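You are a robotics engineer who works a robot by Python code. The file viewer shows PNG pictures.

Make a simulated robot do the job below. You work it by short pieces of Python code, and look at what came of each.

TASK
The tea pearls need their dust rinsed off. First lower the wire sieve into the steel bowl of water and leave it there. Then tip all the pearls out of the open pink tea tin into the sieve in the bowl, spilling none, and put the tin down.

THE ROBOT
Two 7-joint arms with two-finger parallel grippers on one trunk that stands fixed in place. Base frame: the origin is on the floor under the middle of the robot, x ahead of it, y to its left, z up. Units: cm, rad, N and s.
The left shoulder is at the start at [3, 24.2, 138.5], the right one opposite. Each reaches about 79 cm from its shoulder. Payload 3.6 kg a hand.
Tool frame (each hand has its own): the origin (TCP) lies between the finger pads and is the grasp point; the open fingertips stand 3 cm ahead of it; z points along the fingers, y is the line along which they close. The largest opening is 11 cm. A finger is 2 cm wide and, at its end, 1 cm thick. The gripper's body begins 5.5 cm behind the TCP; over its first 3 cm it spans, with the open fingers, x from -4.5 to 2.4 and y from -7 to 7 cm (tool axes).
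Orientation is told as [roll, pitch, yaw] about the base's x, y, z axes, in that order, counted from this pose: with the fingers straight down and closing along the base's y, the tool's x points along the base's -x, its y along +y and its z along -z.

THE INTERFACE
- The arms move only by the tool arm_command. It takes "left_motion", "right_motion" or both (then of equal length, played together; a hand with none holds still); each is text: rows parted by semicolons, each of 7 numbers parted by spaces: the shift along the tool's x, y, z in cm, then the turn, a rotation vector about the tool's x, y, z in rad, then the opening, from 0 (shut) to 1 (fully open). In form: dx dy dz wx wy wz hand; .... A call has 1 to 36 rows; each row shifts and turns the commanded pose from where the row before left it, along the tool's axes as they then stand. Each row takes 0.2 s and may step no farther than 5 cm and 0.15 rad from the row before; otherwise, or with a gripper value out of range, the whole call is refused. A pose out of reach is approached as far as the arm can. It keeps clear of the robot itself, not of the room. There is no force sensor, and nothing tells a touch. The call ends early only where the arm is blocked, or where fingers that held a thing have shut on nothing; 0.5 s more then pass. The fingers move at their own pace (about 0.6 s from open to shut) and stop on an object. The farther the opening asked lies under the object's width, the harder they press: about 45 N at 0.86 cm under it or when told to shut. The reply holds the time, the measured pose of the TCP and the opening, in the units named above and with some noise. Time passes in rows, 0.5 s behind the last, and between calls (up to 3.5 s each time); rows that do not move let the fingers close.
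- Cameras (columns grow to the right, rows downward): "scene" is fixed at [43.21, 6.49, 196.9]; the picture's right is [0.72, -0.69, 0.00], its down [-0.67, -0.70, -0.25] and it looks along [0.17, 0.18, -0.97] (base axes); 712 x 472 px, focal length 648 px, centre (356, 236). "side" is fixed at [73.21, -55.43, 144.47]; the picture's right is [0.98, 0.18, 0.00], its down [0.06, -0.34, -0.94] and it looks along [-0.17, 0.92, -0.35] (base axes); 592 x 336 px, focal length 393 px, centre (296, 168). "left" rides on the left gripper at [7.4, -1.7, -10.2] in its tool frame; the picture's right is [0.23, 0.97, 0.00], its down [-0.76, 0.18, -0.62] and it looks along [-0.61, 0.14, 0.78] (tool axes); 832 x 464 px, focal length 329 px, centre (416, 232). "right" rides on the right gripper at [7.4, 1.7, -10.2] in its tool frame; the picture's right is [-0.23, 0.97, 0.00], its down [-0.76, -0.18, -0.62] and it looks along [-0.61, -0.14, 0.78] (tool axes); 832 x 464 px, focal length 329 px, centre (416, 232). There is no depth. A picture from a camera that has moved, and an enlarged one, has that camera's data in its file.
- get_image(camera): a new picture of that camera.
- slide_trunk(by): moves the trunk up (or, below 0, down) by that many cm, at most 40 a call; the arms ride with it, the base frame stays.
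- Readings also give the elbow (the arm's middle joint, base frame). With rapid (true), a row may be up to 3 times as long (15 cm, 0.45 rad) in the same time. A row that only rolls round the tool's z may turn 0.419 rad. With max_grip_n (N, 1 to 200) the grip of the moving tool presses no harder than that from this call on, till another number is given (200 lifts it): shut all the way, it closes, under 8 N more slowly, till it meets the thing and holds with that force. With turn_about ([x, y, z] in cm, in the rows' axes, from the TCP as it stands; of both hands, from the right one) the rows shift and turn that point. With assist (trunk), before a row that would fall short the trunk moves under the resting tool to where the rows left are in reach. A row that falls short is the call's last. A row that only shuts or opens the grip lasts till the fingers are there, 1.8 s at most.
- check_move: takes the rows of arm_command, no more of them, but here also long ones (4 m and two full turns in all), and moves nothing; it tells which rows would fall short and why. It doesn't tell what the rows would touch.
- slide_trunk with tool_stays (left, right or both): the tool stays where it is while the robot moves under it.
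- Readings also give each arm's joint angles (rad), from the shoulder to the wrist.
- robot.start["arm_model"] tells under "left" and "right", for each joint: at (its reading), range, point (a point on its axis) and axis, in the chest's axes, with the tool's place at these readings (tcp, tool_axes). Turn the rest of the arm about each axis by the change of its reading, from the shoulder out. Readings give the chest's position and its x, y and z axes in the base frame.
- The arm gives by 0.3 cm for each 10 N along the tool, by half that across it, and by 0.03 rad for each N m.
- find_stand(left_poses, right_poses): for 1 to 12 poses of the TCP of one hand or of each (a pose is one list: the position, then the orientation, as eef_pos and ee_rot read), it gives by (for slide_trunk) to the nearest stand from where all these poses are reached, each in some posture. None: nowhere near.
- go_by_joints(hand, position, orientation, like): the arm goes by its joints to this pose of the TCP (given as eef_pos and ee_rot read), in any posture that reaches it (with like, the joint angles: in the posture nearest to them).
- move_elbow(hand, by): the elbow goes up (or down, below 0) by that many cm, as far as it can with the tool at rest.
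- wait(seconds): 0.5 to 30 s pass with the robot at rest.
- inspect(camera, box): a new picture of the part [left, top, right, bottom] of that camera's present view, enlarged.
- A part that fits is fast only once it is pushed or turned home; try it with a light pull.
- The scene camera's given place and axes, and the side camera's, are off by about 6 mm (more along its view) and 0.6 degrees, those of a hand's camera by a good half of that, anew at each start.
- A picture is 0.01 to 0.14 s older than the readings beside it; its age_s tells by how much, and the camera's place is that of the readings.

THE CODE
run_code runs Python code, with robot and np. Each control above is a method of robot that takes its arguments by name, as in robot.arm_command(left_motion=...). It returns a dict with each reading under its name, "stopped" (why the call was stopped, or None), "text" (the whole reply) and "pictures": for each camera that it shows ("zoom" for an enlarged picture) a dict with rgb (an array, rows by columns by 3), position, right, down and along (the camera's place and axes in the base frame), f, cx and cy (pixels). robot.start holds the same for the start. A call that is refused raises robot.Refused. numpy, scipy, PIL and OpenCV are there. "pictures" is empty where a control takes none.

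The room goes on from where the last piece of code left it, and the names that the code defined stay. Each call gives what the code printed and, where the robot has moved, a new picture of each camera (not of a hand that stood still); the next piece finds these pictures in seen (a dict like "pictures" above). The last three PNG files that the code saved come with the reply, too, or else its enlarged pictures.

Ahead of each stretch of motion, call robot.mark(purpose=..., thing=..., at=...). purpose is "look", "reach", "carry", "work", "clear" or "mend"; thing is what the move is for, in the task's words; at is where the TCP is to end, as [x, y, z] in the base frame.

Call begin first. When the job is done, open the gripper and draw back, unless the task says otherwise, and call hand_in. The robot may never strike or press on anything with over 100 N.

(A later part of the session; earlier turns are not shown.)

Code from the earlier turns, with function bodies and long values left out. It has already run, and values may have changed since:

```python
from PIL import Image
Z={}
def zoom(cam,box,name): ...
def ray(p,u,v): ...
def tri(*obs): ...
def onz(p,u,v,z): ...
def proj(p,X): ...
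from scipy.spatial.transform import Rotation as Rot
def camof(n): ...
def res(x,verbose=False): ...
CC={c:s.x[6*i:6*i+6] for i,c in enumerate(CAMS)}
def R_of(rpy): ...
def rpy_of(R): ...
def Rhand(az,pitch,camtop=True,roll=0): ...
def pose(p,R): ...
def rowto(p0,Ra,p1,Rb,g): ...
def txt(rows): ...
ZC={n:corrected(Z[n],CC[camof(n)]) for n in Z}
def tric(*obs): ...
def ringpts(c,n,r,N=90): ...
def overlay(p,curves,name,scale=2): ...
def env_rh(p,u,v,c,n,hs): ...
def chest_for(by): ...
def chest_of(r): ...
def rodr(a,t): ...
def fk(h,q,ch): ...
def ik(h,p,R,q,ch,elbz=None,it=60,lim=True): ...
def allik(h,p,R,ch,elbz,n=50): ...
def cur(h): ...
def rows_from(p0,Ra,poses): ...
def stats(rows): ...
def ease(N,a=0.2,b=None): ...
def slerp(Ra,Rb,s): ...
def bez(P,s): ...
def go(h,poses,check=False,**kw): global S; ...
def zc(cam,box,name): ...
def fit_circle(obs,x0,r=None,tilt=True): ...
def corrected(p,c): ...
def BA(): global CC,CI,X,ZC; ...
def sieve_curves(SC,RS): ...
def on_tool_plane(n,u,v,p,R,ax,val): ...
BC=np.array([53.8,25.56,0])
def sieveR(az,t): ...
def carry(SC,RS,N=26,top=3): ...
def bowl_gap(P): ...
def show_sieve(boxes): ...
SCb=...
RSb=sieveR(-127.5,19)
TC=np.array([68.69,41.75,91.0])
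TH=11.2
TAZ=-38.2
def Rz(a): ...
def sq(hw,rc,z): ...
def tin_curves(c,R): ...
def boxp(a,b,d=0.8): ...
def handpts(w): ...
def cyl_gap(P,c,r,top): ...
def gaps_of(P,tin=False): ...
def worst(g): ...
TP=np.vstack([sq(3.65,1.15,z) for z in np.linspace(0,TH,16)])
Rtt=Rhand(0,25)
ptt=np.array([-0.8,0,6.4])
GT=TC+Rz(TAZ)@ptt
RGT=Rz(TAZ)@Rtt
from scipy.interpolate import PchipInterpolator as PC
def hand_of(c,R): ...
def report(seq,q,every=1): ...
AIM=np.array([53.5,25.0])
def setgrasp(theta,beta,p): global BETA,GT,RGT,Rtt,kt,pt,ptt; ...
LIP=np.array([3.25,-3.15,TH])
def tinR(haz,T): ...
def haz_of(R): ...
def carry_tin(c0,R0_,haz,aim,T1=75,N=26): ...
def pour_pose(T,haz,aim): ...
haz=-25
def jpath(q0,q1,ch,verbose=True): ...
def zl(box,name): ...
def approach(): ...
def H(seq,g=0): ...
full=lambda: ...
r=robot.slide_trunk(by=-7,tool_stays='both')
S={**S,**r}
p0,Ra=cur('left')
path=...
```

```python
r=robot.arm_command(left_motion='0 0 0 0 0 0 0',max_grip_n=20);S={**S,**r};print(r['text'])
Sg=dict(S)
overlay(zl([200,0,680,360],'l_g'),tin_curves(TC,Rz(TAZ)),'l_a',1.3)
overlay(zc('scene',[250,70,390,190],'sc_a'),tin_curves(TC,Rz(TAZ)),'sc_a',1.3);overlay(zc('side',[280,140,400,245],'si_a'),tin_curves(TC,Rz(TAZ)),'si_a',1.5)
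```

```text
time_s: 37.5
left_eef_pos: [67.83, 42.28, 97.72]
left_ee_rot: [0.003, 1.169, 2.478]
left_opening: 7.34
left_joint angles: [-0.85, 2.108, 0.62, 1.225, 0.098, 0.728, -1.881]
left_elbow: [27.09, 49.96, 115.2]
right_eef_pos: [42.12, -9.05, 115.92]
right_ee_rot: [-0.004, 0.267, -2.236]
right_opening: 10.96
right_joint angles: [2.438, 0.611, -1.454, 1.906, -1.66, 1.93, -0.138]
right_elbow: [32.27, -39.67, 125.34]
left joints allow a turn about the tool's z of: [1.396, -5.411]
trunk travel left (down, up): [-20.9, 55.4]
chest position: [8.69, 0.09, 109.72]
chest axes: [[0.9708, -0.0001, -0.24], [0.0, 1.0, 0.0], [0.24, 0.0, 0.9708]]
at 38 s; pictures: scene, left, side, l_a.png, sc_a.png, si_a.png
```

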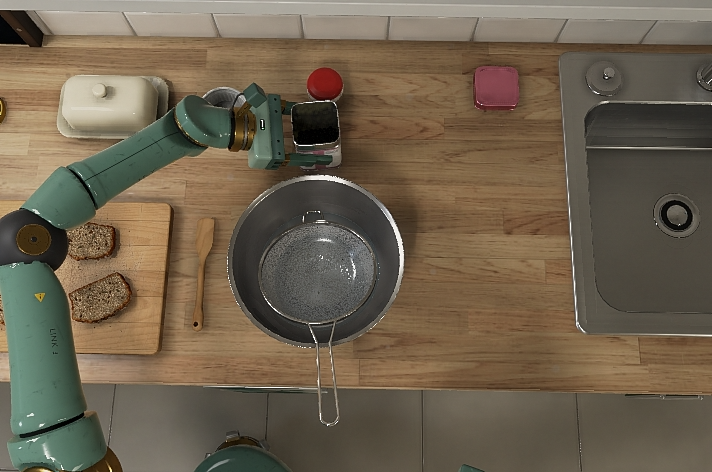

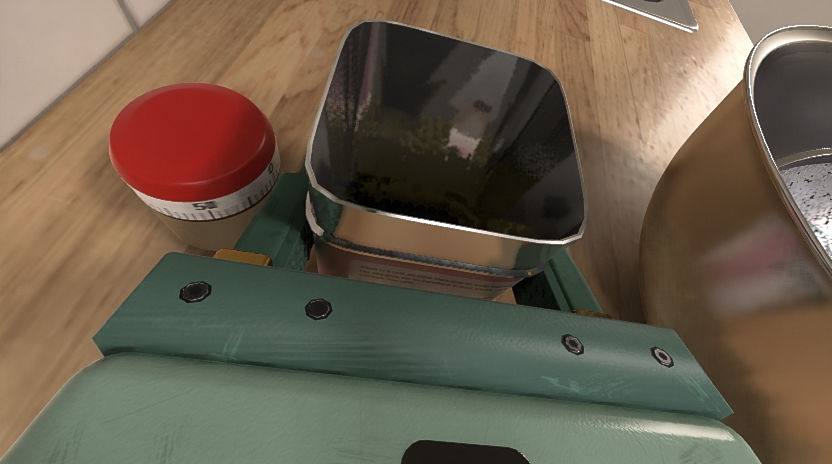

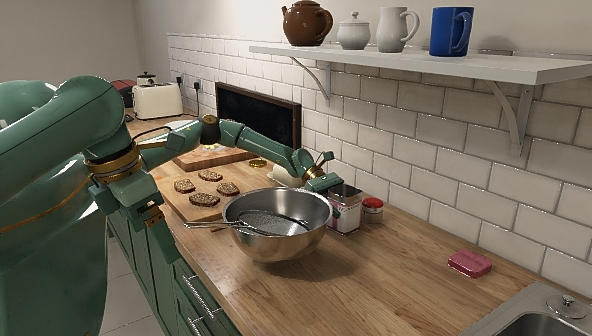

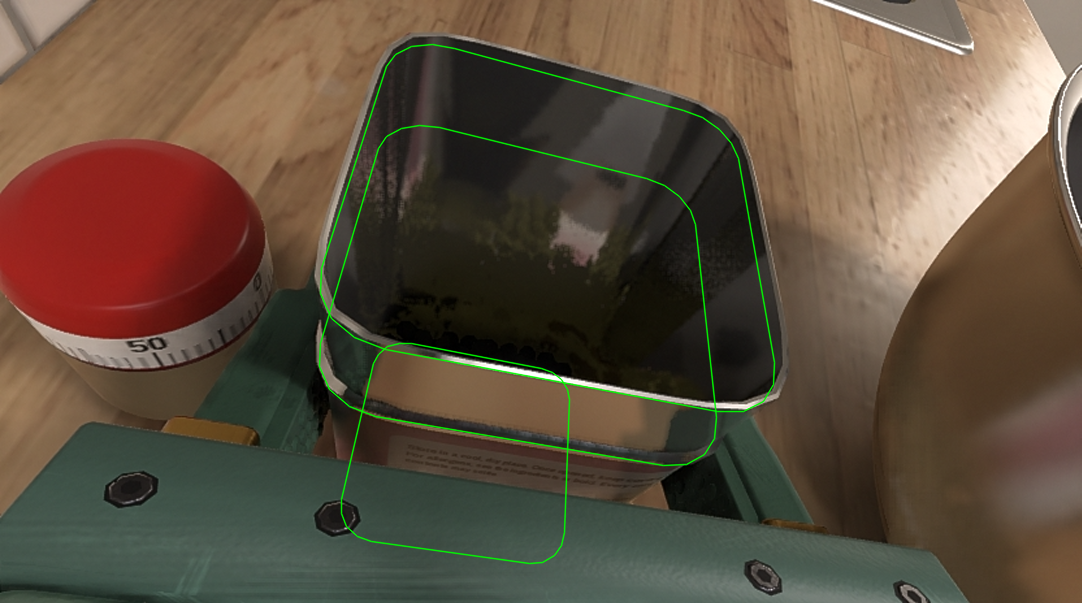

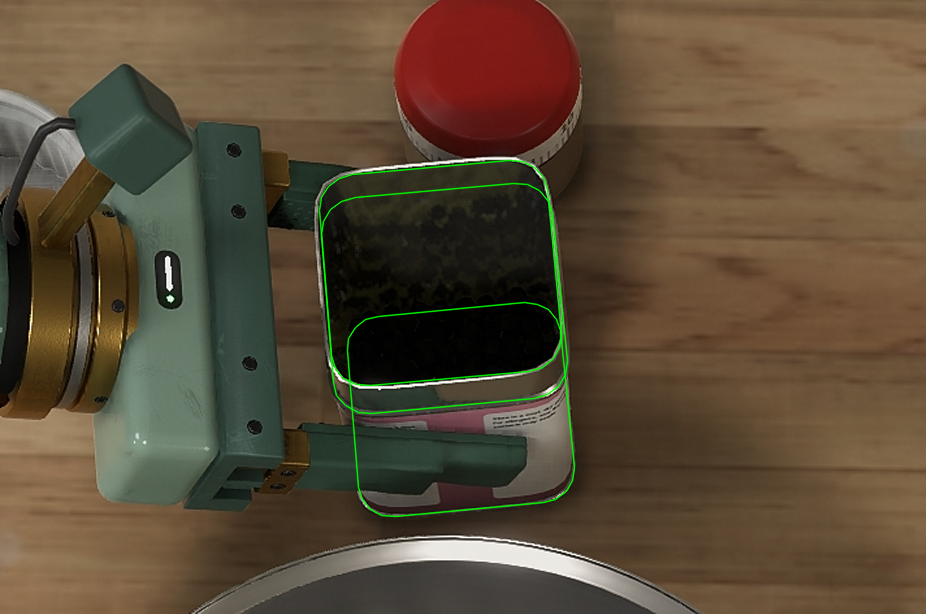

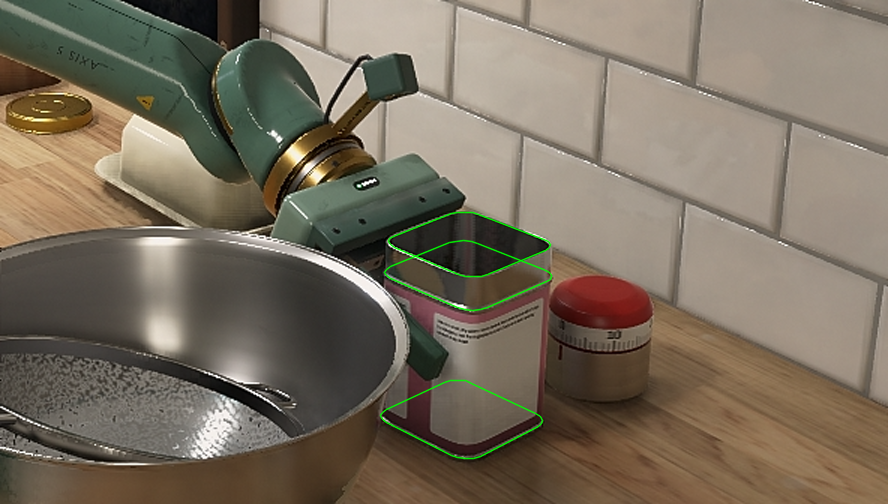

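```python
setgrasp(23,58,[-0.97,0,6.68]);ch=chest_of(S)
def pour_pose(T,haz,aim):
    R=tinR(haz,T);d=R[:,2]*[1,1,0];d/=np.linalg.norm(d)
    z=PC([60,70,80,90,100,110,120,130,140],[111.3,109.3,107.1,105.0,103.3,102.3,102.6,104.3,106.6])(T)
    back=PC([60,90,105,120,140],[1.0,1.8,2.3,2.6,2.4])(T)
    lip=np.r_[aim,0]-back*d+[0,0,z];return lip-R@LIP,R
seq=carry_tin(TC,Rz(TAZ),haz,AIM,T1=65,N=24)
q=report(seq,np.array(S['left_joint angles']),2);report([pour_pose(T,haz,AIM) for T in range(70,136,5)],q,1)
def tin_now():
    p,R=cur('left');Rt=R@Rtt.T;return p-Rt@ptt,Rt
def bright(p,name,k=2.0,gam=.65): Image.fromarray((255*np.clip(p['rgb']/255.*k,0,1)**gam).astype(np.uint8)).save(name+'.png')
def look_pour():
    c,R=tin_now();print('tilt',np.degrees(np.arccos(R[2,2])).round(1),'lip',(c+R@LIP).round(1))
    bright(zl([250,0,720,290],'l_a'),'l_a',1.6);zc('scene',[205,160,425,360],'sc_a');zc('side',[205,145,365,270],'si_a')
if min(min(gaps_of(c+TP@R.T).values()) for c,R in seq[4:])>1.8:
    robot.mark(purpose='carry',thing='pink tea tin',at=[float(v) for v in hand_of(*seq[-1])[0].round(1)])
    go('left',H(seq));look_pour()
```

```text
T  0 [67.9 42.3 97.9] [-0.85  2.11  0.62  1.22  0.1   0.73 -1.88] e0.000 elb [ 27.  50. 115.] | tin ctr 0.2 |fing timer 2.2 |body ram 2.0 |wrist ram 2.8 |cam ram 9.8
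T  0 [67.9 42.3 99.3] [-0.8   2.11  0.59  1.23  0.08  0.73 -1.84] e0.000 elb [ 27.  50. 116.] | tin ctr 1.7 |fing timer 2.3 |body ram 3.2 |wrist ram 4.1 |cam bowl 11.2
T  0 [ 67.9  42.3 102.2] [-0.71  2.13  0.54  1.24  0.04  0.75 -1.77] e0.000 elb [ 26.  50. 118.] | tin timer 3.3 |fing bowl 3.7 |body bowl 3.8 |wrist ram 7.0 |cam bowl 12.3
T  0 [ 67.6  42.  106.1] [-0.59  2.15  0.48  1.26 -0.01  0.77 -1.69] e0.000 elb [ 26.  50. 120.] | tin timer 4.6 |fing bowl 3.6 |body bowl 4.5 |wrist bowl 9.1 |cam bowl 14.5
T  0 [ 66.9  41.5 109.7] [-0.46  2.17  0.41  1.3  -0.04  0.75 -1.58] e0.000 elb [ 24.  49. 122.] | tin bowl 4.0 |fing bowl 5.3 |body bowl 6.7 |wrist bowl 10.7 |cam bowl 16.7
T  3 [ 65.8  40.5 112.5] [-0.31  2.21  0.31  1.38 -0.08  0.7  -1.46] e0.000 elb [ 23.  49. 124.] | tin bowl 3.6 |fing bowl 7.0 |body bowl 9.1 |wrist bowl 12.4 |cam bowl 18.7
T 11 [ 64.5  39.1 114.5] [-0.18  2.34  0.18  1.44 -0.15  0.71 -1.36] e0.000 elb [ 22.  46. 128.] | tin bowl 3.9 |fing bowl 8.1 |body bowl 10.9 |wrist bowl 14.5 |cam bowl 20.6
T 23 [ 62.9  37.4 115.5] [-0.1   2.5   0.09  1.47 -0.25  0.79 -1.34] e0.000 elb [ 22.  43. 132.] | tin bowl 3.8 |fing bowl 8.6 |body bowl 12.7 |wrist bowl 16.7 |cam bowl 22.3
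T 38 [ 61.1  35.3 115.6] [-0.08  2.56  0.14  1.48 -0.5   0.93 -1.36] e0.000 elb [ 22.  41. 133.] | tin bowl 3.7 |fing bowl 8.7 |body bowl 13.7 |wrist bowl 18.2 |cam bowl 23.2
T 52 [ 59.2  33.3 114.8] [-0.08  2.57  0.22  1.54 -0.71  1.03 -1.56] e0.000 elb [ 22.  41. 134.] | tin bowl 3.5 |fing bowl 8.4 |body bowl 13.2 |wrist bowl 18.6 |cam bowl 23.1
T 61 [ 58.   32.  113.8] [-0.06  2.55  0.26  1.61 -0.8   1.03 -1.76] e0.000 elb [ 21.  41. 134.] | tin bowl 3.1 |fing bowl 7.7 |body bowl 12.3 |wrist bowl 18.0 |cam sieve 22.2
T 65 [ 57.4  31.4 113.2] [-0.06  2.53  0.27  1.65 -0.83  1.01 -1.85] e0.000 elb [ 21.  41. 133.] | tin bowl 2.9 |fing bowl 7.3 |body bowl 11.8 |wrist bowl 17.4 |cam sieve 20.5
T 65 [ 57.4  31.4 113.2] [-0.06  2.53  0.27  1.66 -0.84  1.01 -1.86] e0.000 elb [ 21.  41. 133.] | tin bowl 2.9 |fing bowl 7.2 |body bowl 11.7 |wrist bowl 17.3 |cam sieve 20.3
T 70 [ 58.2  30.6 112.7] [-0.1   2.52  0.32  1.65 -0.87  0.99 -1.99] e0.000 elb [ 22.  42. 133.] | tin bowl 2.5 |fing bowl 6.7 |body bowl 11.4 |wrist bowl 16.9 |cam sieve 18.8
T 75 [ 58.8  29.7 112.1] [-0.12  2.51  0.35  1.66 -0.91  0.95 -2.1 ] e0.000 elb [ 22.  42. 132.] | tin bowl 2.2 |fing bowl 6.2 |body bowl 10.9 |wrist bowl 16.3 |cam sieve 17.2
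T 80 [ 59.2  28.9 111.5] [-0.14  2.49  0.38  1.7  -0.94  0.89 -2.18] e0.000 elb [ 23.  42. 132.] | tin bowl 1.8 |fing bowl 5.7 |body bowl 10.4 |wrist bowl 15.5 |cam sieve 15.4
T 85 [ 59.4  28.1 110.9] [-0.15  2.47  0.4   1.74 -0.98  0.81 -2.23] e0.000 elb [ 23.  43. 131.] | tin bowl 1.6 |fing bowl 5.3 |body bowl 10.0 |wrist bowl 14.7 |cam sieve 13.7
T 90 [ 59.4  27.4 110.2] [-0.15  2.45  0.4   1.8  -1.02  0.71 -2.26] e0.000 elb [ 22.  43. 131.] | tin bowl 1.5 |fing bowl 4.9 |body bowl 9.5 |wrist bowl 13.8 |cam sieve 12.0
T 95 [ 59.2  26.8 109.7] [-0.14  2.43  0.39  1.86 -1.07  0.61 -2.26] e0.000 elb [ 22.  44. 131.] | tin bowl 1.5 |fing bowl 4.7 |body bowl 8.9 |wrist bowl 12.8 |cam sieve 10.3
T100 [ 59.   26.4 109.3] [-0.12  2.42  0.36  1.92 -1.13  0.49 -2.24] e0.000 elb [ 22.  44. 131.] | tin bowl 1.7 |fing bowl 4.5 |body bowl 8.3 |wrist bowl 11.9 |cam bowl 8.7
T105 [ 58.7  26.  108.9] [-0.1   2.43  0.31  1.98 -1.2   0.36 -2.18] e0.000 elb [ 21.  44. 131.] | tin bowl 2.0 |fing bowl 4.5 |body bowl 7.9 |wrist bowl 10.8 |cam bowl 7.1
T110 [ 58.4  25.6 108.8] [-0.06  2.47  0.22  2.03 -1.27  0.18 -2.07] e0.000 elb [ 21.  43. 132.] | tin bowl 2.5 |fing bowl 4.6 |body bowl 7.6 |wrist bowl 10.0 |cam bowl 5.8
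T115 [ 57.9  25.4 109.1] [-0.02  2.57  0.11  2.09 -0.64 -0.04 -2.6 ] e0.000 elb [ 20.  41. 134.] | tin bowl 3.4 |fing bowl 5.1 |body bowl 7.5 |wrist bowl 9.4 |cam bowl 4.8
T120 [ 57.4  25.2 109.4] [ 0.    2.56  0.08  2.14 -0.57 -0.16 -2.69] e0.000 elb [ 20.  41. 134.] | tin bowl 4.4 |fing bowl 5.7 |body bowl 7.3 |wrist bowl 8.7 |cam bowl 3.9
T125 [ 56.8  25.  110.2] [ 0.03  2.55  0.06  2.19 -0.57 -0.27 -2.7 ] e0.000 elb [ 19.  41. 134.] | tin sieve 5.2 |fing bowl 6.7 |body bowl 7.3 |wrist bowl 8.4 |cam bowl 3.4
T130 [ 56.2  24.9 111.2] [ 0.06  2.55  0.03  2.23 -0.56 -0.38 -2.71] e0.000 elb [ 18.  42. 134.] | tin sieve 5.7 |fing bowl 7.7 |body bowl 7.6 |wrist bowl 8.4 |cam bowl 3.2
T135 [ 55.5  24.8 112.3] [ 0.09  2.54  0.01  2.27 -0.55 -0.48 -2.73] e0.000 elb [ 17.  42. 134.] | tin sieve 6.3 |fing bowl 8.8 |body bowl 7.8 |wrist bowl 8.3 |cam bowl 3.0
(24, np.float64(2.0), np.float64(0.192))
Traceback (most recent call last):
  File "code41", line 18, in <module>
    go('left',H(seq));look_pour()
    ~~^^^^^^^^^^^^^^^
  File "code15", line 22, in go
    r=robot.arm_command(**{h+'_motion':txt(rows)},**kw);S={**S,**r};print(r['text'],r['stopped'])
Refused: row 17 steps farther than a row can; nothing moved
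at 38 s; pictures: scene, side
```

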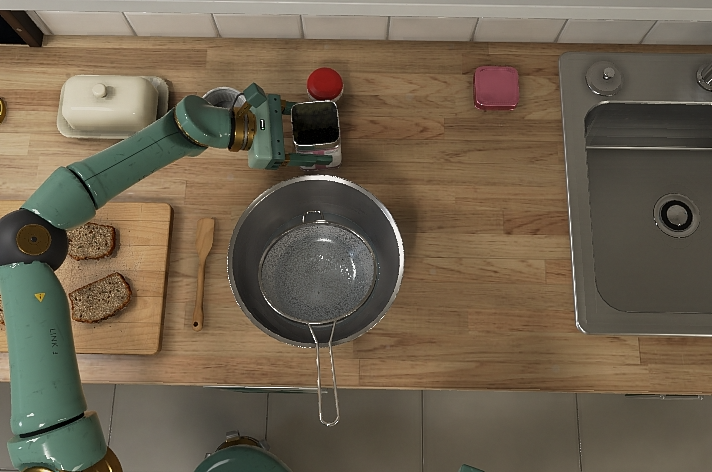

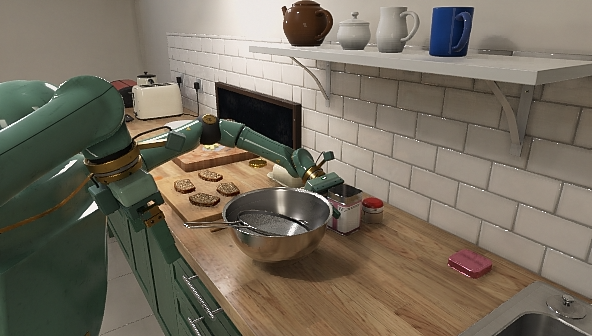

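```python
def resample(fine,N,a=0.15,b=0.2,wr=22):
    d=[0]+[np.hypot(np.linalg.norm(hand_of(*y)[0]-hand_of(*x)[0]),wr*Rot.from_matrix(x[1].T@y[1]).magnitude()) for x,y in zip(fine[:-1],fine[1:])]
    d=np.cumsum(d);return [fine[min(len(fine)-1,np.searchsorted(d,s*d[-1]))] for s in ease(N,a,b)]
seq=resample(carry_tin(TC,Rz(TAZ),haz,AIM,T1=65,N=600),28)
robot.mark(purpose='carry',thing='pink tea tin',at=[float(v) for v in hand_of(*seq[-1])[0].round(1)])
go('left',H(seq));look_pour()
```

```text
(28, np.float64(2.28), np.float64(0.1))
time_s: 43.6
left_eef_pos: [57.47, 31.27, 112.97]
left_ee_rot: [-0.505, 0.091, 1.298]
left_opening: 7.34
left_joint angles: [-0.134, 2.374, 0.496, 1.66, -1.145, 1.152, -1.723]
left_elbow: [21.68, 45.01, 130.08]
right_eef_pos: [42.2, -8.97, 115.88]
right_ee_rot: [-0.004, 0.267, -2.236]
right_opening: 10.96
right_joint angles: [2.44, 0.611, -1.454, 1.906, -1.66, 1.932, -0.138]
right_elbow: [32.73, -39.75, 125.46]
left joints allow a turn about the tool's z of: [1.222, -4.887]
trunk travel left (down, up): [-20.9, 55.4]
chest position: [8.68, -0.04, 109.65]
chest axes: [[0.9705, 0.0, -0.2409], [0.0, 1.0, -0.0002], [0.2409, 0.0002, 0.9705]] None
tilt 64.9 lip [ 54.2  25.9 110.1]
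at 44 s; pictures: scene, left, side, l_a.png, sc_a.png, si_a.png
```

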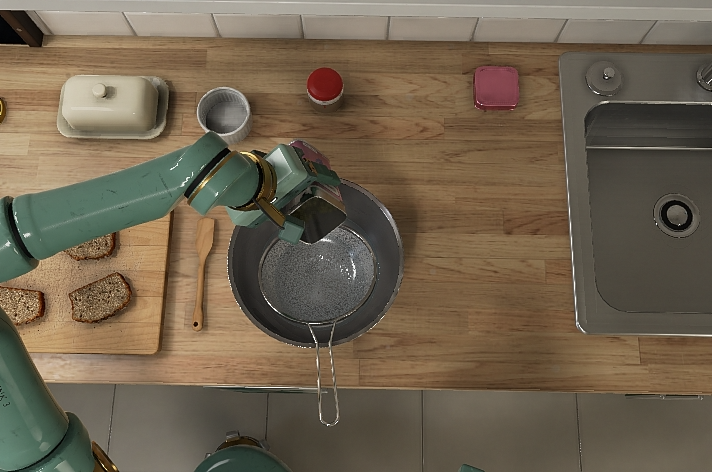

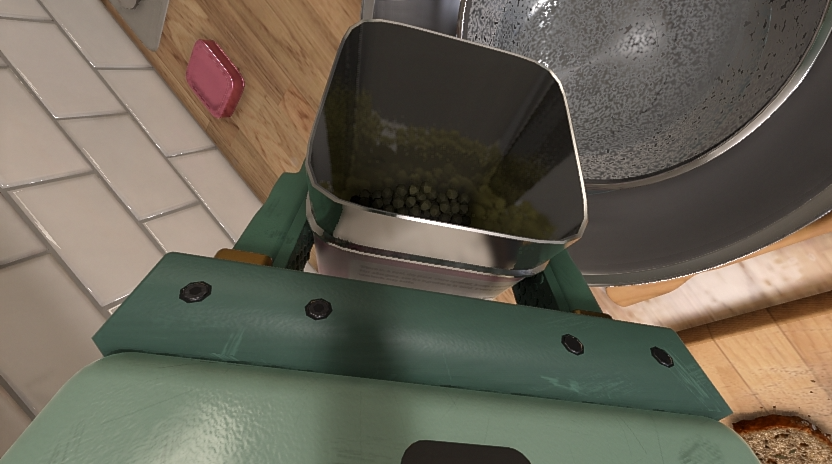

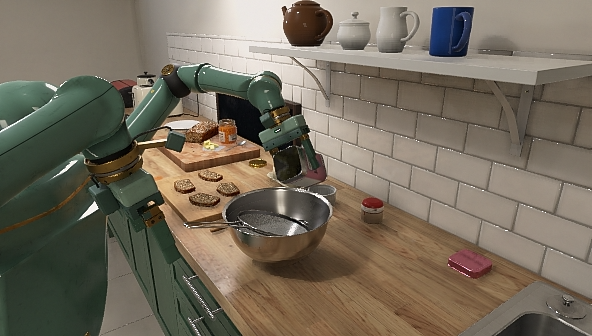

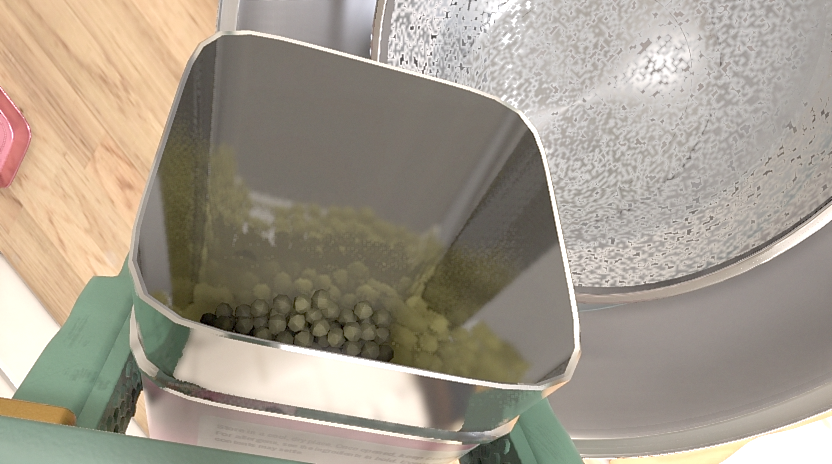

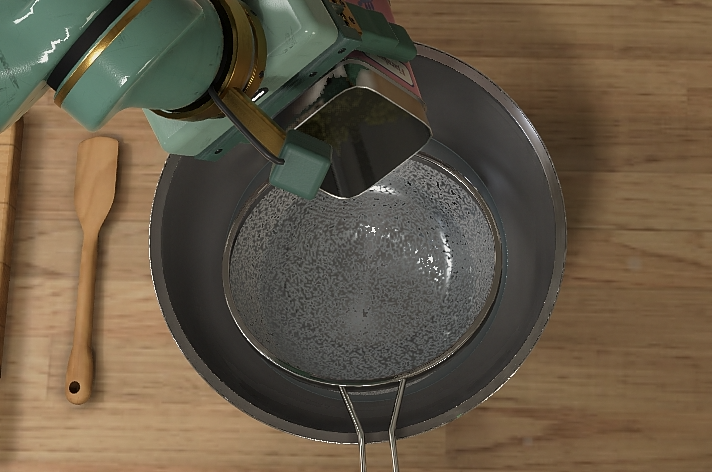

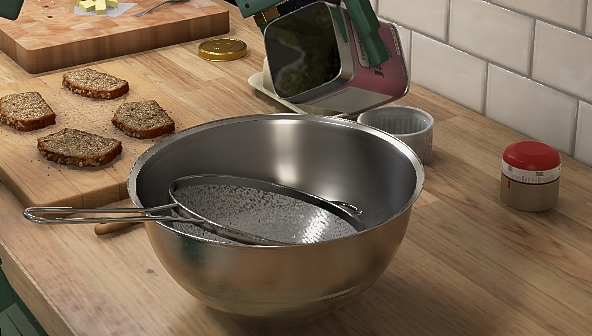

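```python
AIM2=np.array([53.3,25.4])
Ts=PC([0,2,7,12,22,24],[65,68,82,91,101.3,102])(np.arange(1,25))
seq=[pour_pose(T,haz,AIM+(AIM2-AIM)*min(1,(T-65)/15)) for T in Ts]
print([round(float(min(gaps_of(c+TP@R.T).values())),1) for c,R in seq])
robot.mark(purpose='work',thing='tea pearls from the pink tea tin into the sieve',at=[float(v) for v in hand_of(*pour_pose(130,haz,AIM2))[0].round(1)])
go('left',H(seq));look_pour()
```

```text
[2.8, 2.6, 2.5, 2.2, 2.0, 1.8, 1.7, 1.6, 1.5, 1.5, 1.5, 1.5, 1.5, 1.5, 1.5, 1.5, 1.5, 1.6, 1.6, 1.7, 1.7, 1.7, 1.8, 1.8]
(24, np.float64(0.67), np.float64(0.102))
time_s: 49.1
left_eef_pos: [58.67, 26.79, 109.32]
left_ee_rot: [-0.652, -0.541, 0.535]
left_opening: 7.34
left_joint angles: [-0.204, 2.241, 0.548, 1.941, -1.449, 0.663, -2.161]
left_elbow: [21.57, 47.53, 126.68]
right_eef_pos: [42.19, -8.94, 115.88]
right_ee_rot: [-0.004, 0.267, -2.234]
right_opening: 10.96
right_joint angles: [2.44, 0.611, -1.454, 1.906, -1.66, 1.932, -0.138]
right_elbow: [32.73, -39.75, 125.46]
left joints allow a turn about the tool's z of: [0.873, -5.585]
trunk travel left (down, up): [-20.9, 55.4]
chest position: [8.68, -0.02, 109.65]
chest axes: [[0.9705, -0.0001, -0.2409], [0.0, 1.0, -0.0004], [0.2409, 0.0004, 0.9705]] None
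tilt 102.0 lip [ 55.4  26.2 103.2]
at 50 s; pictures: scene, left, side, l_a.png, sc_a.png, si_a.png
```

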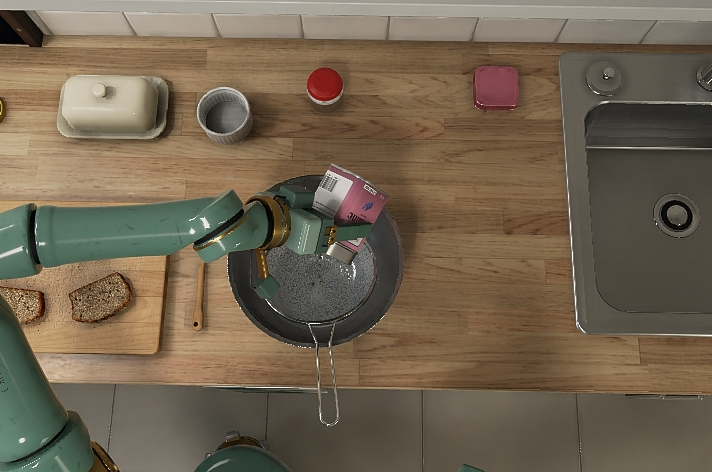

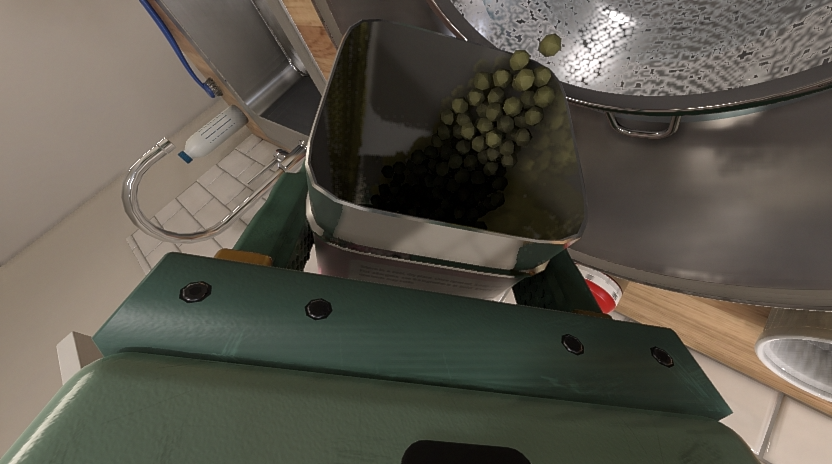

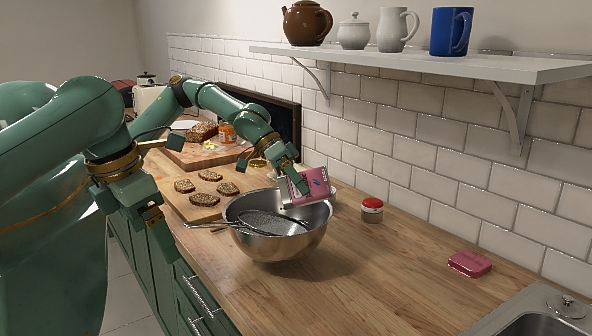

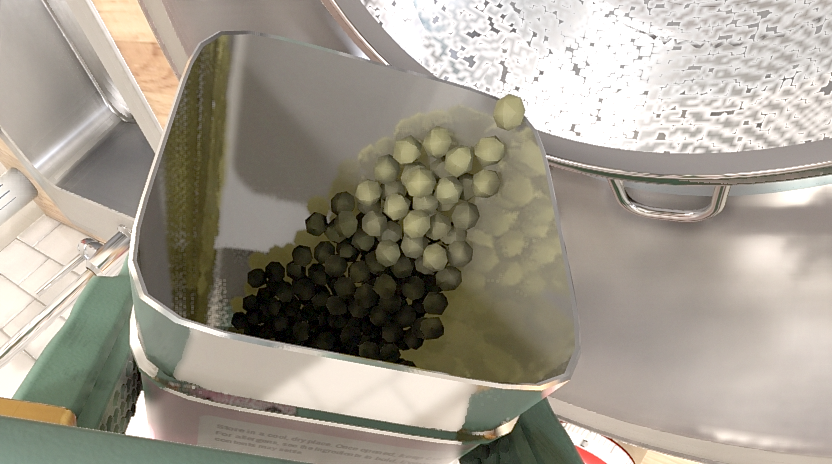

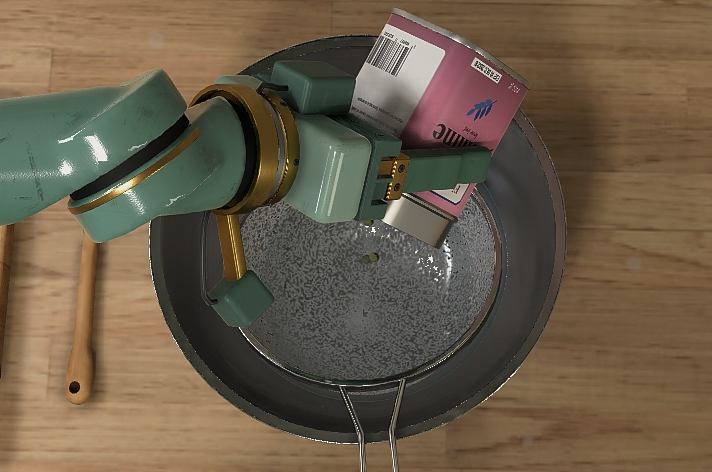

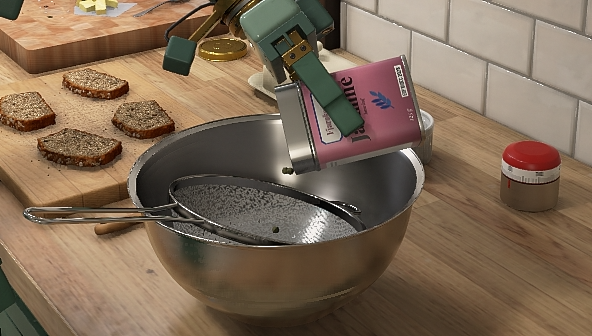

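```python
look_pour()
```

```text
tilt 102.0 lip [ 55.4  26.2 103.2]
at 52 s; pictures: l_a.png, sc_a.png, si_a.png
```

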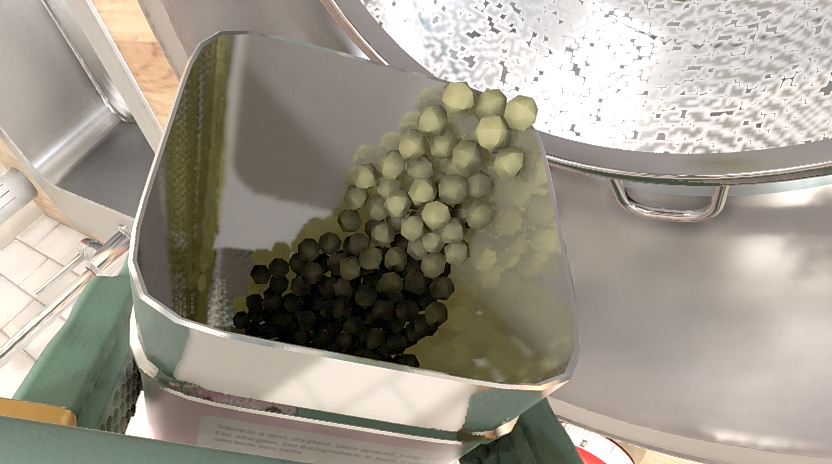

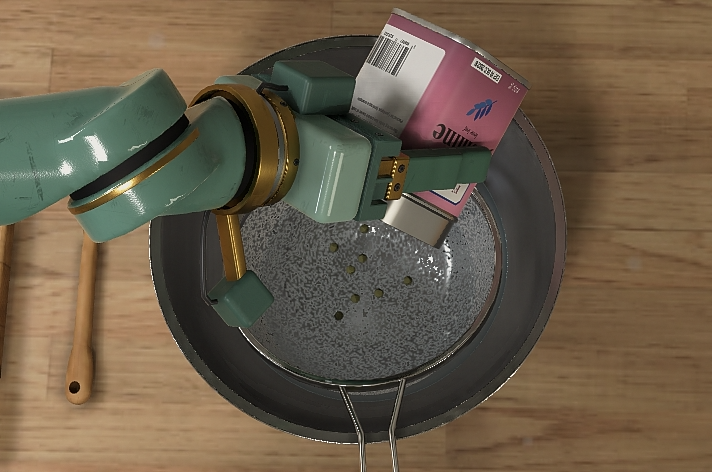

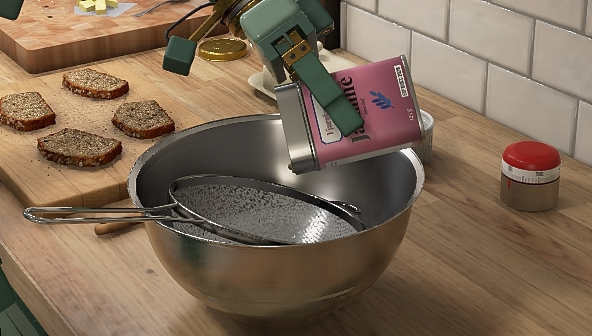

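```python
Ts=PC([0,2,16,26,28],[102,103,112,121,122])(np.arange(1,29))
go('left',H([pour_pose(T,haz,AIM2) for T in Ts]));look_pour()
```

```text
(28, np.float64(0.35), np.float64(0.019))
time_s: 58.3
left_eef_pos: [56.96, 25.31, 109.67]
left_ee_rot: [-0.77, -0.873, 0.474]
left_opening: 7.34
left_joint angles: [-0.154, 2.1, 0.499, 2.166, -2.128, 0.476, -1.744]
left_elbow: [19.15, 50.36, 123.95]
right_eef_pos: [42.19, -8.97, 115.88]
right_ee_rot: [-0.004, 0.267, -2.236]
right_opening: 10.96
right_joint angles: [2.443, 0.611, -1.452, 1.904, -1.658, 1.934, -0.14]
right_elbow: [32.73, -39.75, 125.46]
left joints allow a turn about the tool's z of: [2.269, -5.236]
trunk travel left (down, up): [-20.9, 55.4]
chest position: [8.79, 0.08, 109.49]
chest axes: [[0.9703, 0.0, -0.2418], [0.0, 1.0, -0.0002], [0.2418, 0.0002, 0.9703]] None
tilt 121.7 lip [ 55.8  25.6 102.8]
at 60 s; pictures: scene, left, side, l_a.png, sc_a.png, si_a.png
```

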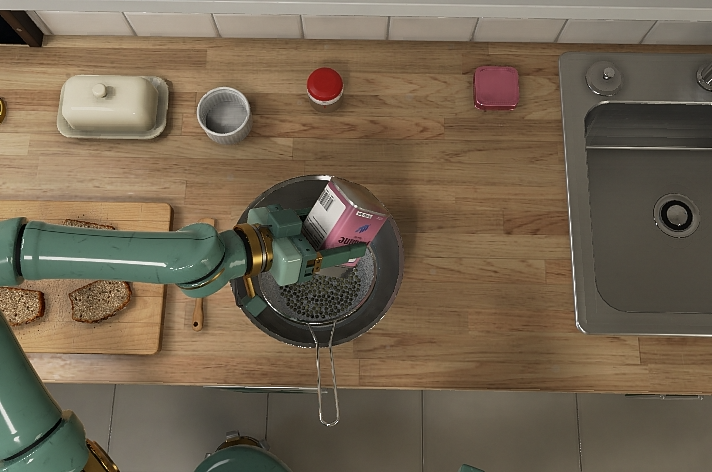

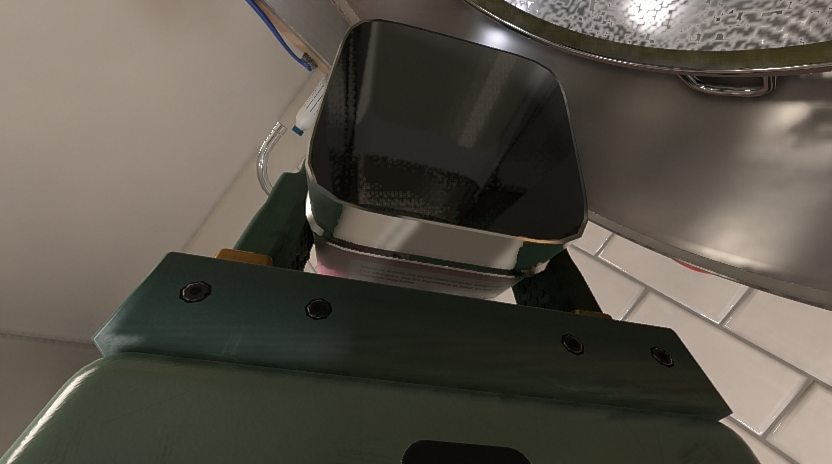

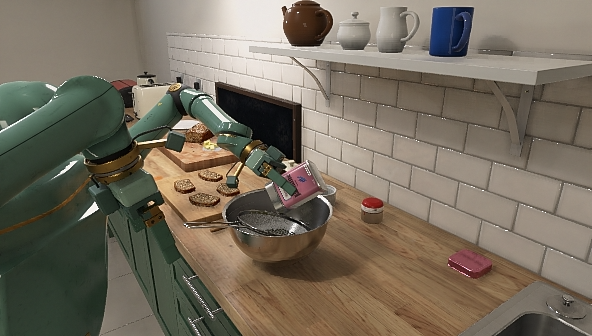

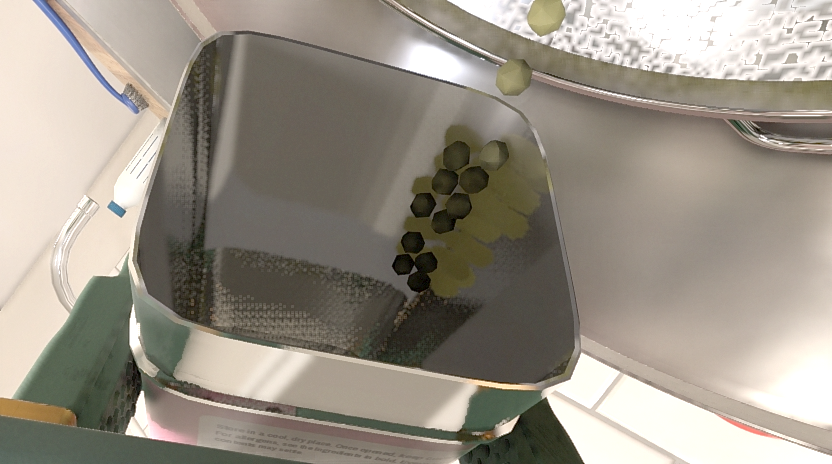

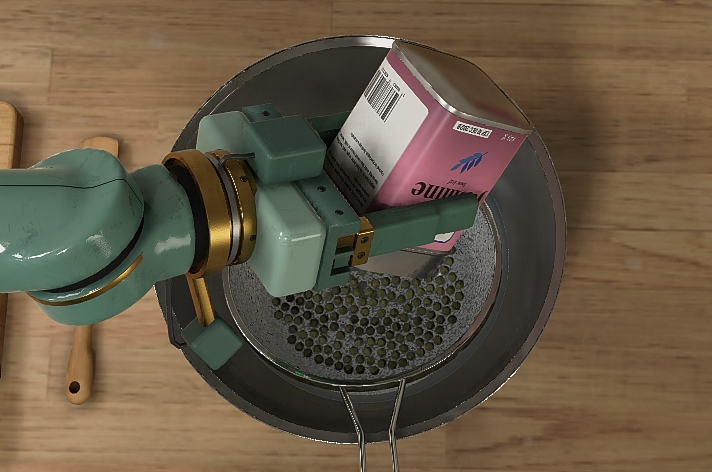

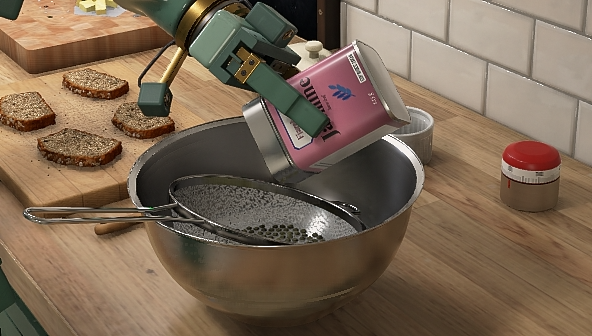

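```python
bright(zl([290,10,610,255],'l_a'),'l_a',2.5)
zc('scene',[225,170,410,355],'sc_a')
TCd=TC+Rz(TAZ)@[0,-0.4,0]
c0,Rt0=tin_now()
def back_path(N=600):
    m=np.array([0,0,TH/2]);a=c0+Rt0@m;b=TCd+m+[0,0,-0.05];h0=haz_of(Rt0);T0=np.degrees(np.arccos(Rt0[2,2]));out=[]
    for s in np.linspace(0,1,N):
        v=np.clip(s/0.72,0,1);v=np.sin(v*np.pi/2)**1.3
        R=tinR(h0+(TAZ-h0)*v,T0*(1-v));out.append((bez([a,a+[1,2,7],b+[-2,-3,20],b+[0,0,14],b+[0,0,6],b],s)-R@m,R))
    return out
bk=resample(back_path(),32,0.12,0.25,wr=20);ch=chest_of(S)
report(bk,np.array(S['left_joint angles']),2)
go('left',H(bk),check=True)
```

```text
T121 [ 57.   25.4 110. ] [-0.14  2.12  0.49  2.16 -2.07  0.47 -1.76] e0.000 elb [ 20.  50. 124.] | tin bowl 5.2 |fing bowl 6.3 |body bowl 7.4 |wrist bowl 8.9 |cam bowl 4.0
T114 [ 57.4  26.  111.5] [-0.06  2.22  0.43  2.06 -1.6   0.46 -2.07] e0.000 elb [ 19.  48. 127.] | tin bowl 5.8 |fing bowl 6.9 |body bowl 8.8 |wrist bowl 11.4 |cam bowl 6.9
T101 [ 58.3  27.4 113.3] [-0.11  2.28  0.52  1.87 -1.24  0.74 -2.37] e0.000 elb [ 20.  47. 128.] | tin bowl 5.8 |fing bowl 7.3 |body bowl 10.8 |wrist bowl 14.9 |cam bowl 11.9
T 89 [ 59.3  28.7 114.4] [-0.17  2.36  0.55  1.67 -1.1   0.99 -2.41] e0.000 elb [ 22.  45. 129.] | tin bowl 5.4 |fing bowl 7.5 |body bowl 12.5 |wrist bowl 17.5 |cam bowl 16.4
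T 78 [ 60.3  29.9 115. ] [-0.21  2.44  0.54  1.52 -1.02  1.13 -2.32] e0.000 elb [ 24.  43. 130.] | tin bowl 4.9 |fing bowl 7.7 |body bowl 13.6 |wrist bowl 18.8 |cam sieve 19.7
T 69 [ 61.1  30.9 115.3] [-0.23  2.49  0.5   1.42 -0.96  1.22 -2.15] e0.000 elb [ 25.  42. 131.] | tin bowl 4.4 |fing bowl 7.8 |body bowl 13.8 |wrist bowl 19.4 |cam sieve 22.1
T 61 [ 61.9  31.9 115.4] [-0.25  2.52  0.47  1.35 -0.91  1.24 -1.96] e0.000 elb [ 25.  41. 131.] | tin bowl 4.0 |fing bowl 8.0 |body bowl 13.8 |wrist bowl 19.5 |cam bowl 23.4
T 53 [ 62.7  33.  115.3] [-0.27  2.52  0.44  1.31 -0.85  1.22 -1.74] e0.000 elb [ 26.  42. 130.] | tin bowl 3.6 |fing bowl 7.9 |body bowl 13.7 |wrist bowl 19.1 |cam bowl 23.2
T 43 [ 63.5  34.3 115.1] [-0.27  2.48  0.42  1.3  -0.78  1.16 -1.53] e0.000 elb [ 26.  42. 130.] | tin bowl 3.1 |fing bowl 7.7 |body bowl 13.2 |wrist bowl 18.3 |cam bowl 22.8
T 32 [ 64.4  35.9 114.4] [-0.29  2.4   0.42  1.31 -0.7   1.04 -1.35] e0.000 elb [ 25.  44. 128.] | tin bowl 2.6 |fing bowl 7.1 |body bowl 12.1 |wrist bowl 16.6 |cam bowl 21.7
T 19 [ 65.4  37.8 113.1] [-0.33  2.27  0.46  1.34 -0.59  0.89 -1.26] e0.000 elb [ 24.  47. 125.] | tin bowl 2.4 |fing bowl 6.2 |body bowl 10.3 |wrist bowl 14.2 |cam bowl 19.9
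T  6 [ 66.4  39.8 110.7] [-0.46  2.13  0.58  1.33 -0.45  0.78 -1.31] e0.000 elb [ 24.  50. 121.] | tin bowl 2.9 |fing bowl 5.0 |body bowl 7.5 |wrist bowl 11.3 |cam bowl 17.3
T  0 [ 67.3  41.4 106.3] [-0.67  2.05  0.72  1.29 -0.32  0.74 -1.47] e0.000 elb [ 25.  51. 117.] | tin bowl 4.3 |fing bowl 3.1 |body bowl 4.0 |wrist bowl 8.7 |cam bowl 14.2
T  0 [ 67.6  42.  102.1] [-0.81  2.04  0.79  1.27 -0.25  0.72 -1.58] e0.000 elb [ 26.  51. 115.] | tin timer 3.7 |fing bowl 3.3 |body bowl 3.4 |wrist ram 6.9 |cam bowl 11.9
T  0 [67.7 42.  99.2] [-0.91  2.03  0.83  1.26 -0.2   0.7  -1.66] e0.000 elb [ 26.  51. 114.] | tin ctr 1.5 |fing timer 2.7 |body bowl 3.1 |wrist ram 4.1 |cam bowl 10.8
T  0 [67.7 42.  97.8] [-0.96  2.03  0.86  1.26 -0.17  0.69 -1.7 ] e0.000 elb [ 26.  51. 113.] | tin ctr 0.1 |fing timer 2.6 |body ram 2.1 |wrist ram 2.9 |cam ram 9.8
T  0 [67.7 42.  97.6] [-0.96  2.03  0.86  1.25 -0.17  0.69 -1.7 ] e0.000 elb [ 26.  51. 113.] | tin ctr -0.0 |fing timer 2.5 |body ram 2.0 |wrist ram 2.8 |cam ram 9.7
(32, np.float64(2.6), np.float64(0.146))
every row is in reach
at 60 s; pictures: scene, side, l_a.png, sc_a.png
```

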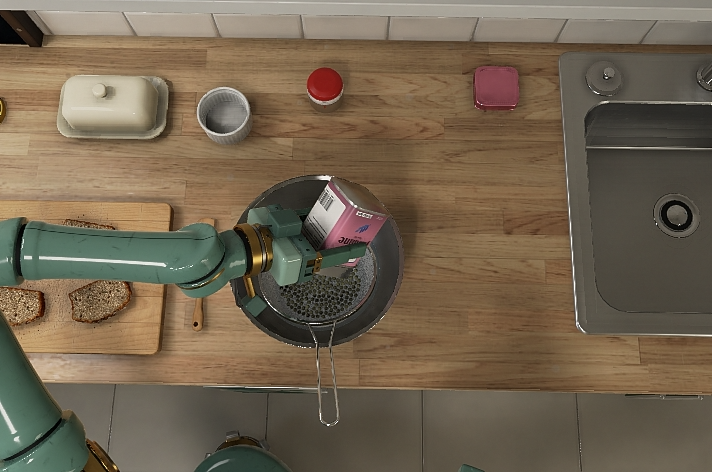

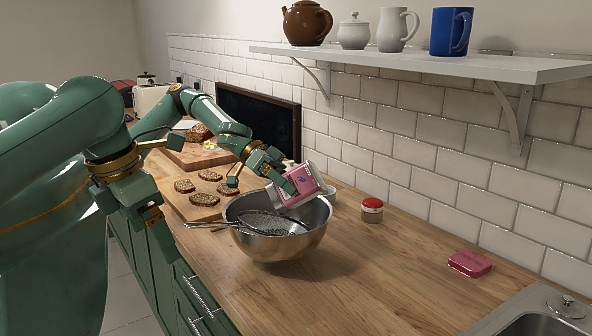

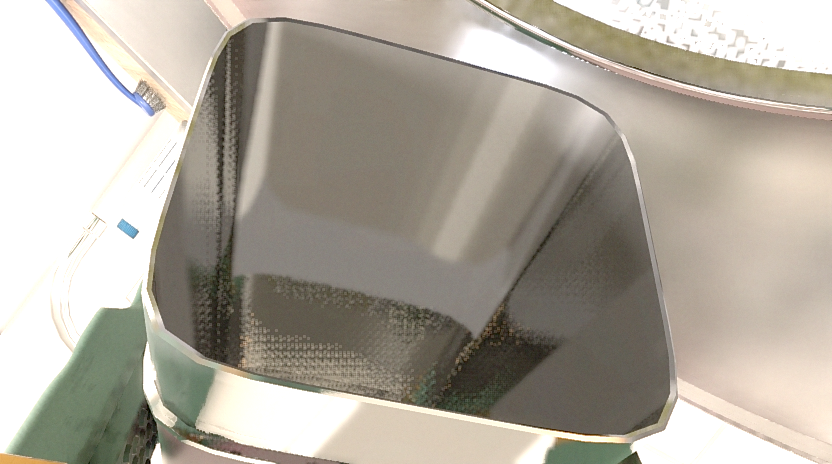

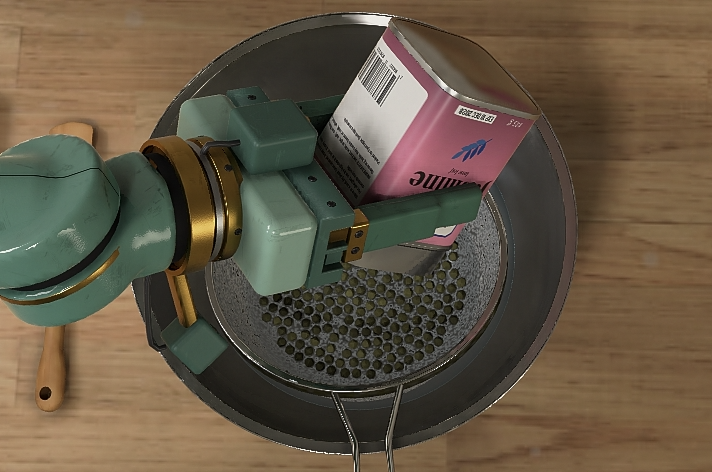

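```python
bk=resample(back_path(),34,0.12,0.25,wr=20)
robot.mark(purpose='carry',thing='pink tea tin',at=[float(v) for v in hand_of(*bk[-1])[0].round(1)])
go('left',H(bk))
overlay(zc('side',[300,160,400,245],'si_a'),tin_curves(TCd,Rz(TAZ)),'si_a',1.5)
bright(zc('scene',[283,92,350,175],'sc_b'),'sc_b',3,.6);bright(zc('scene',[225,170,410,355],'sc_a'),'sc_a',1.4,.8)
```

```text
(34, np.float64(2.38), np.float64(0.137))
time_s: 67.4
left_eef_pos: [67.83, 42.03, 97.7]
left_ee_rot: [-0.009, 1.171, 2.459]
left_opening: 7.34
left_joint angles: [-0.96, 2.044, 0.846, 1.232, -0.143, 0.71, -1.73]
left_elbow: [26.31, 50.97, 113.35]
right_eef_pos: [42.17, -8.98, 115.88]
right_ee_rot: [-0.004, 0.267, -2.236]
right_opening: 10.96
right_joint angles: [2.442, 0.611, -1.454, 1.904, -1.66, 1.934, -0.14]
right_elbow: [32.73, -39.75, 125.46]
left joints allow a turn about the tool's z of: [1.396, -5.411]
trunk travel left (down, up): [-20.9, 55.4]
chest position: [8.75, 0.07, 109.53]
chest axes: [[0.9705, 0.0, -0.2412], [0.0, 1.0, 0.0], [0.2412, 0.0, 0.9705]] None
at 67 s; pictures: scene, left, side, si_a.png, sc_b.png, sc_a.png
```

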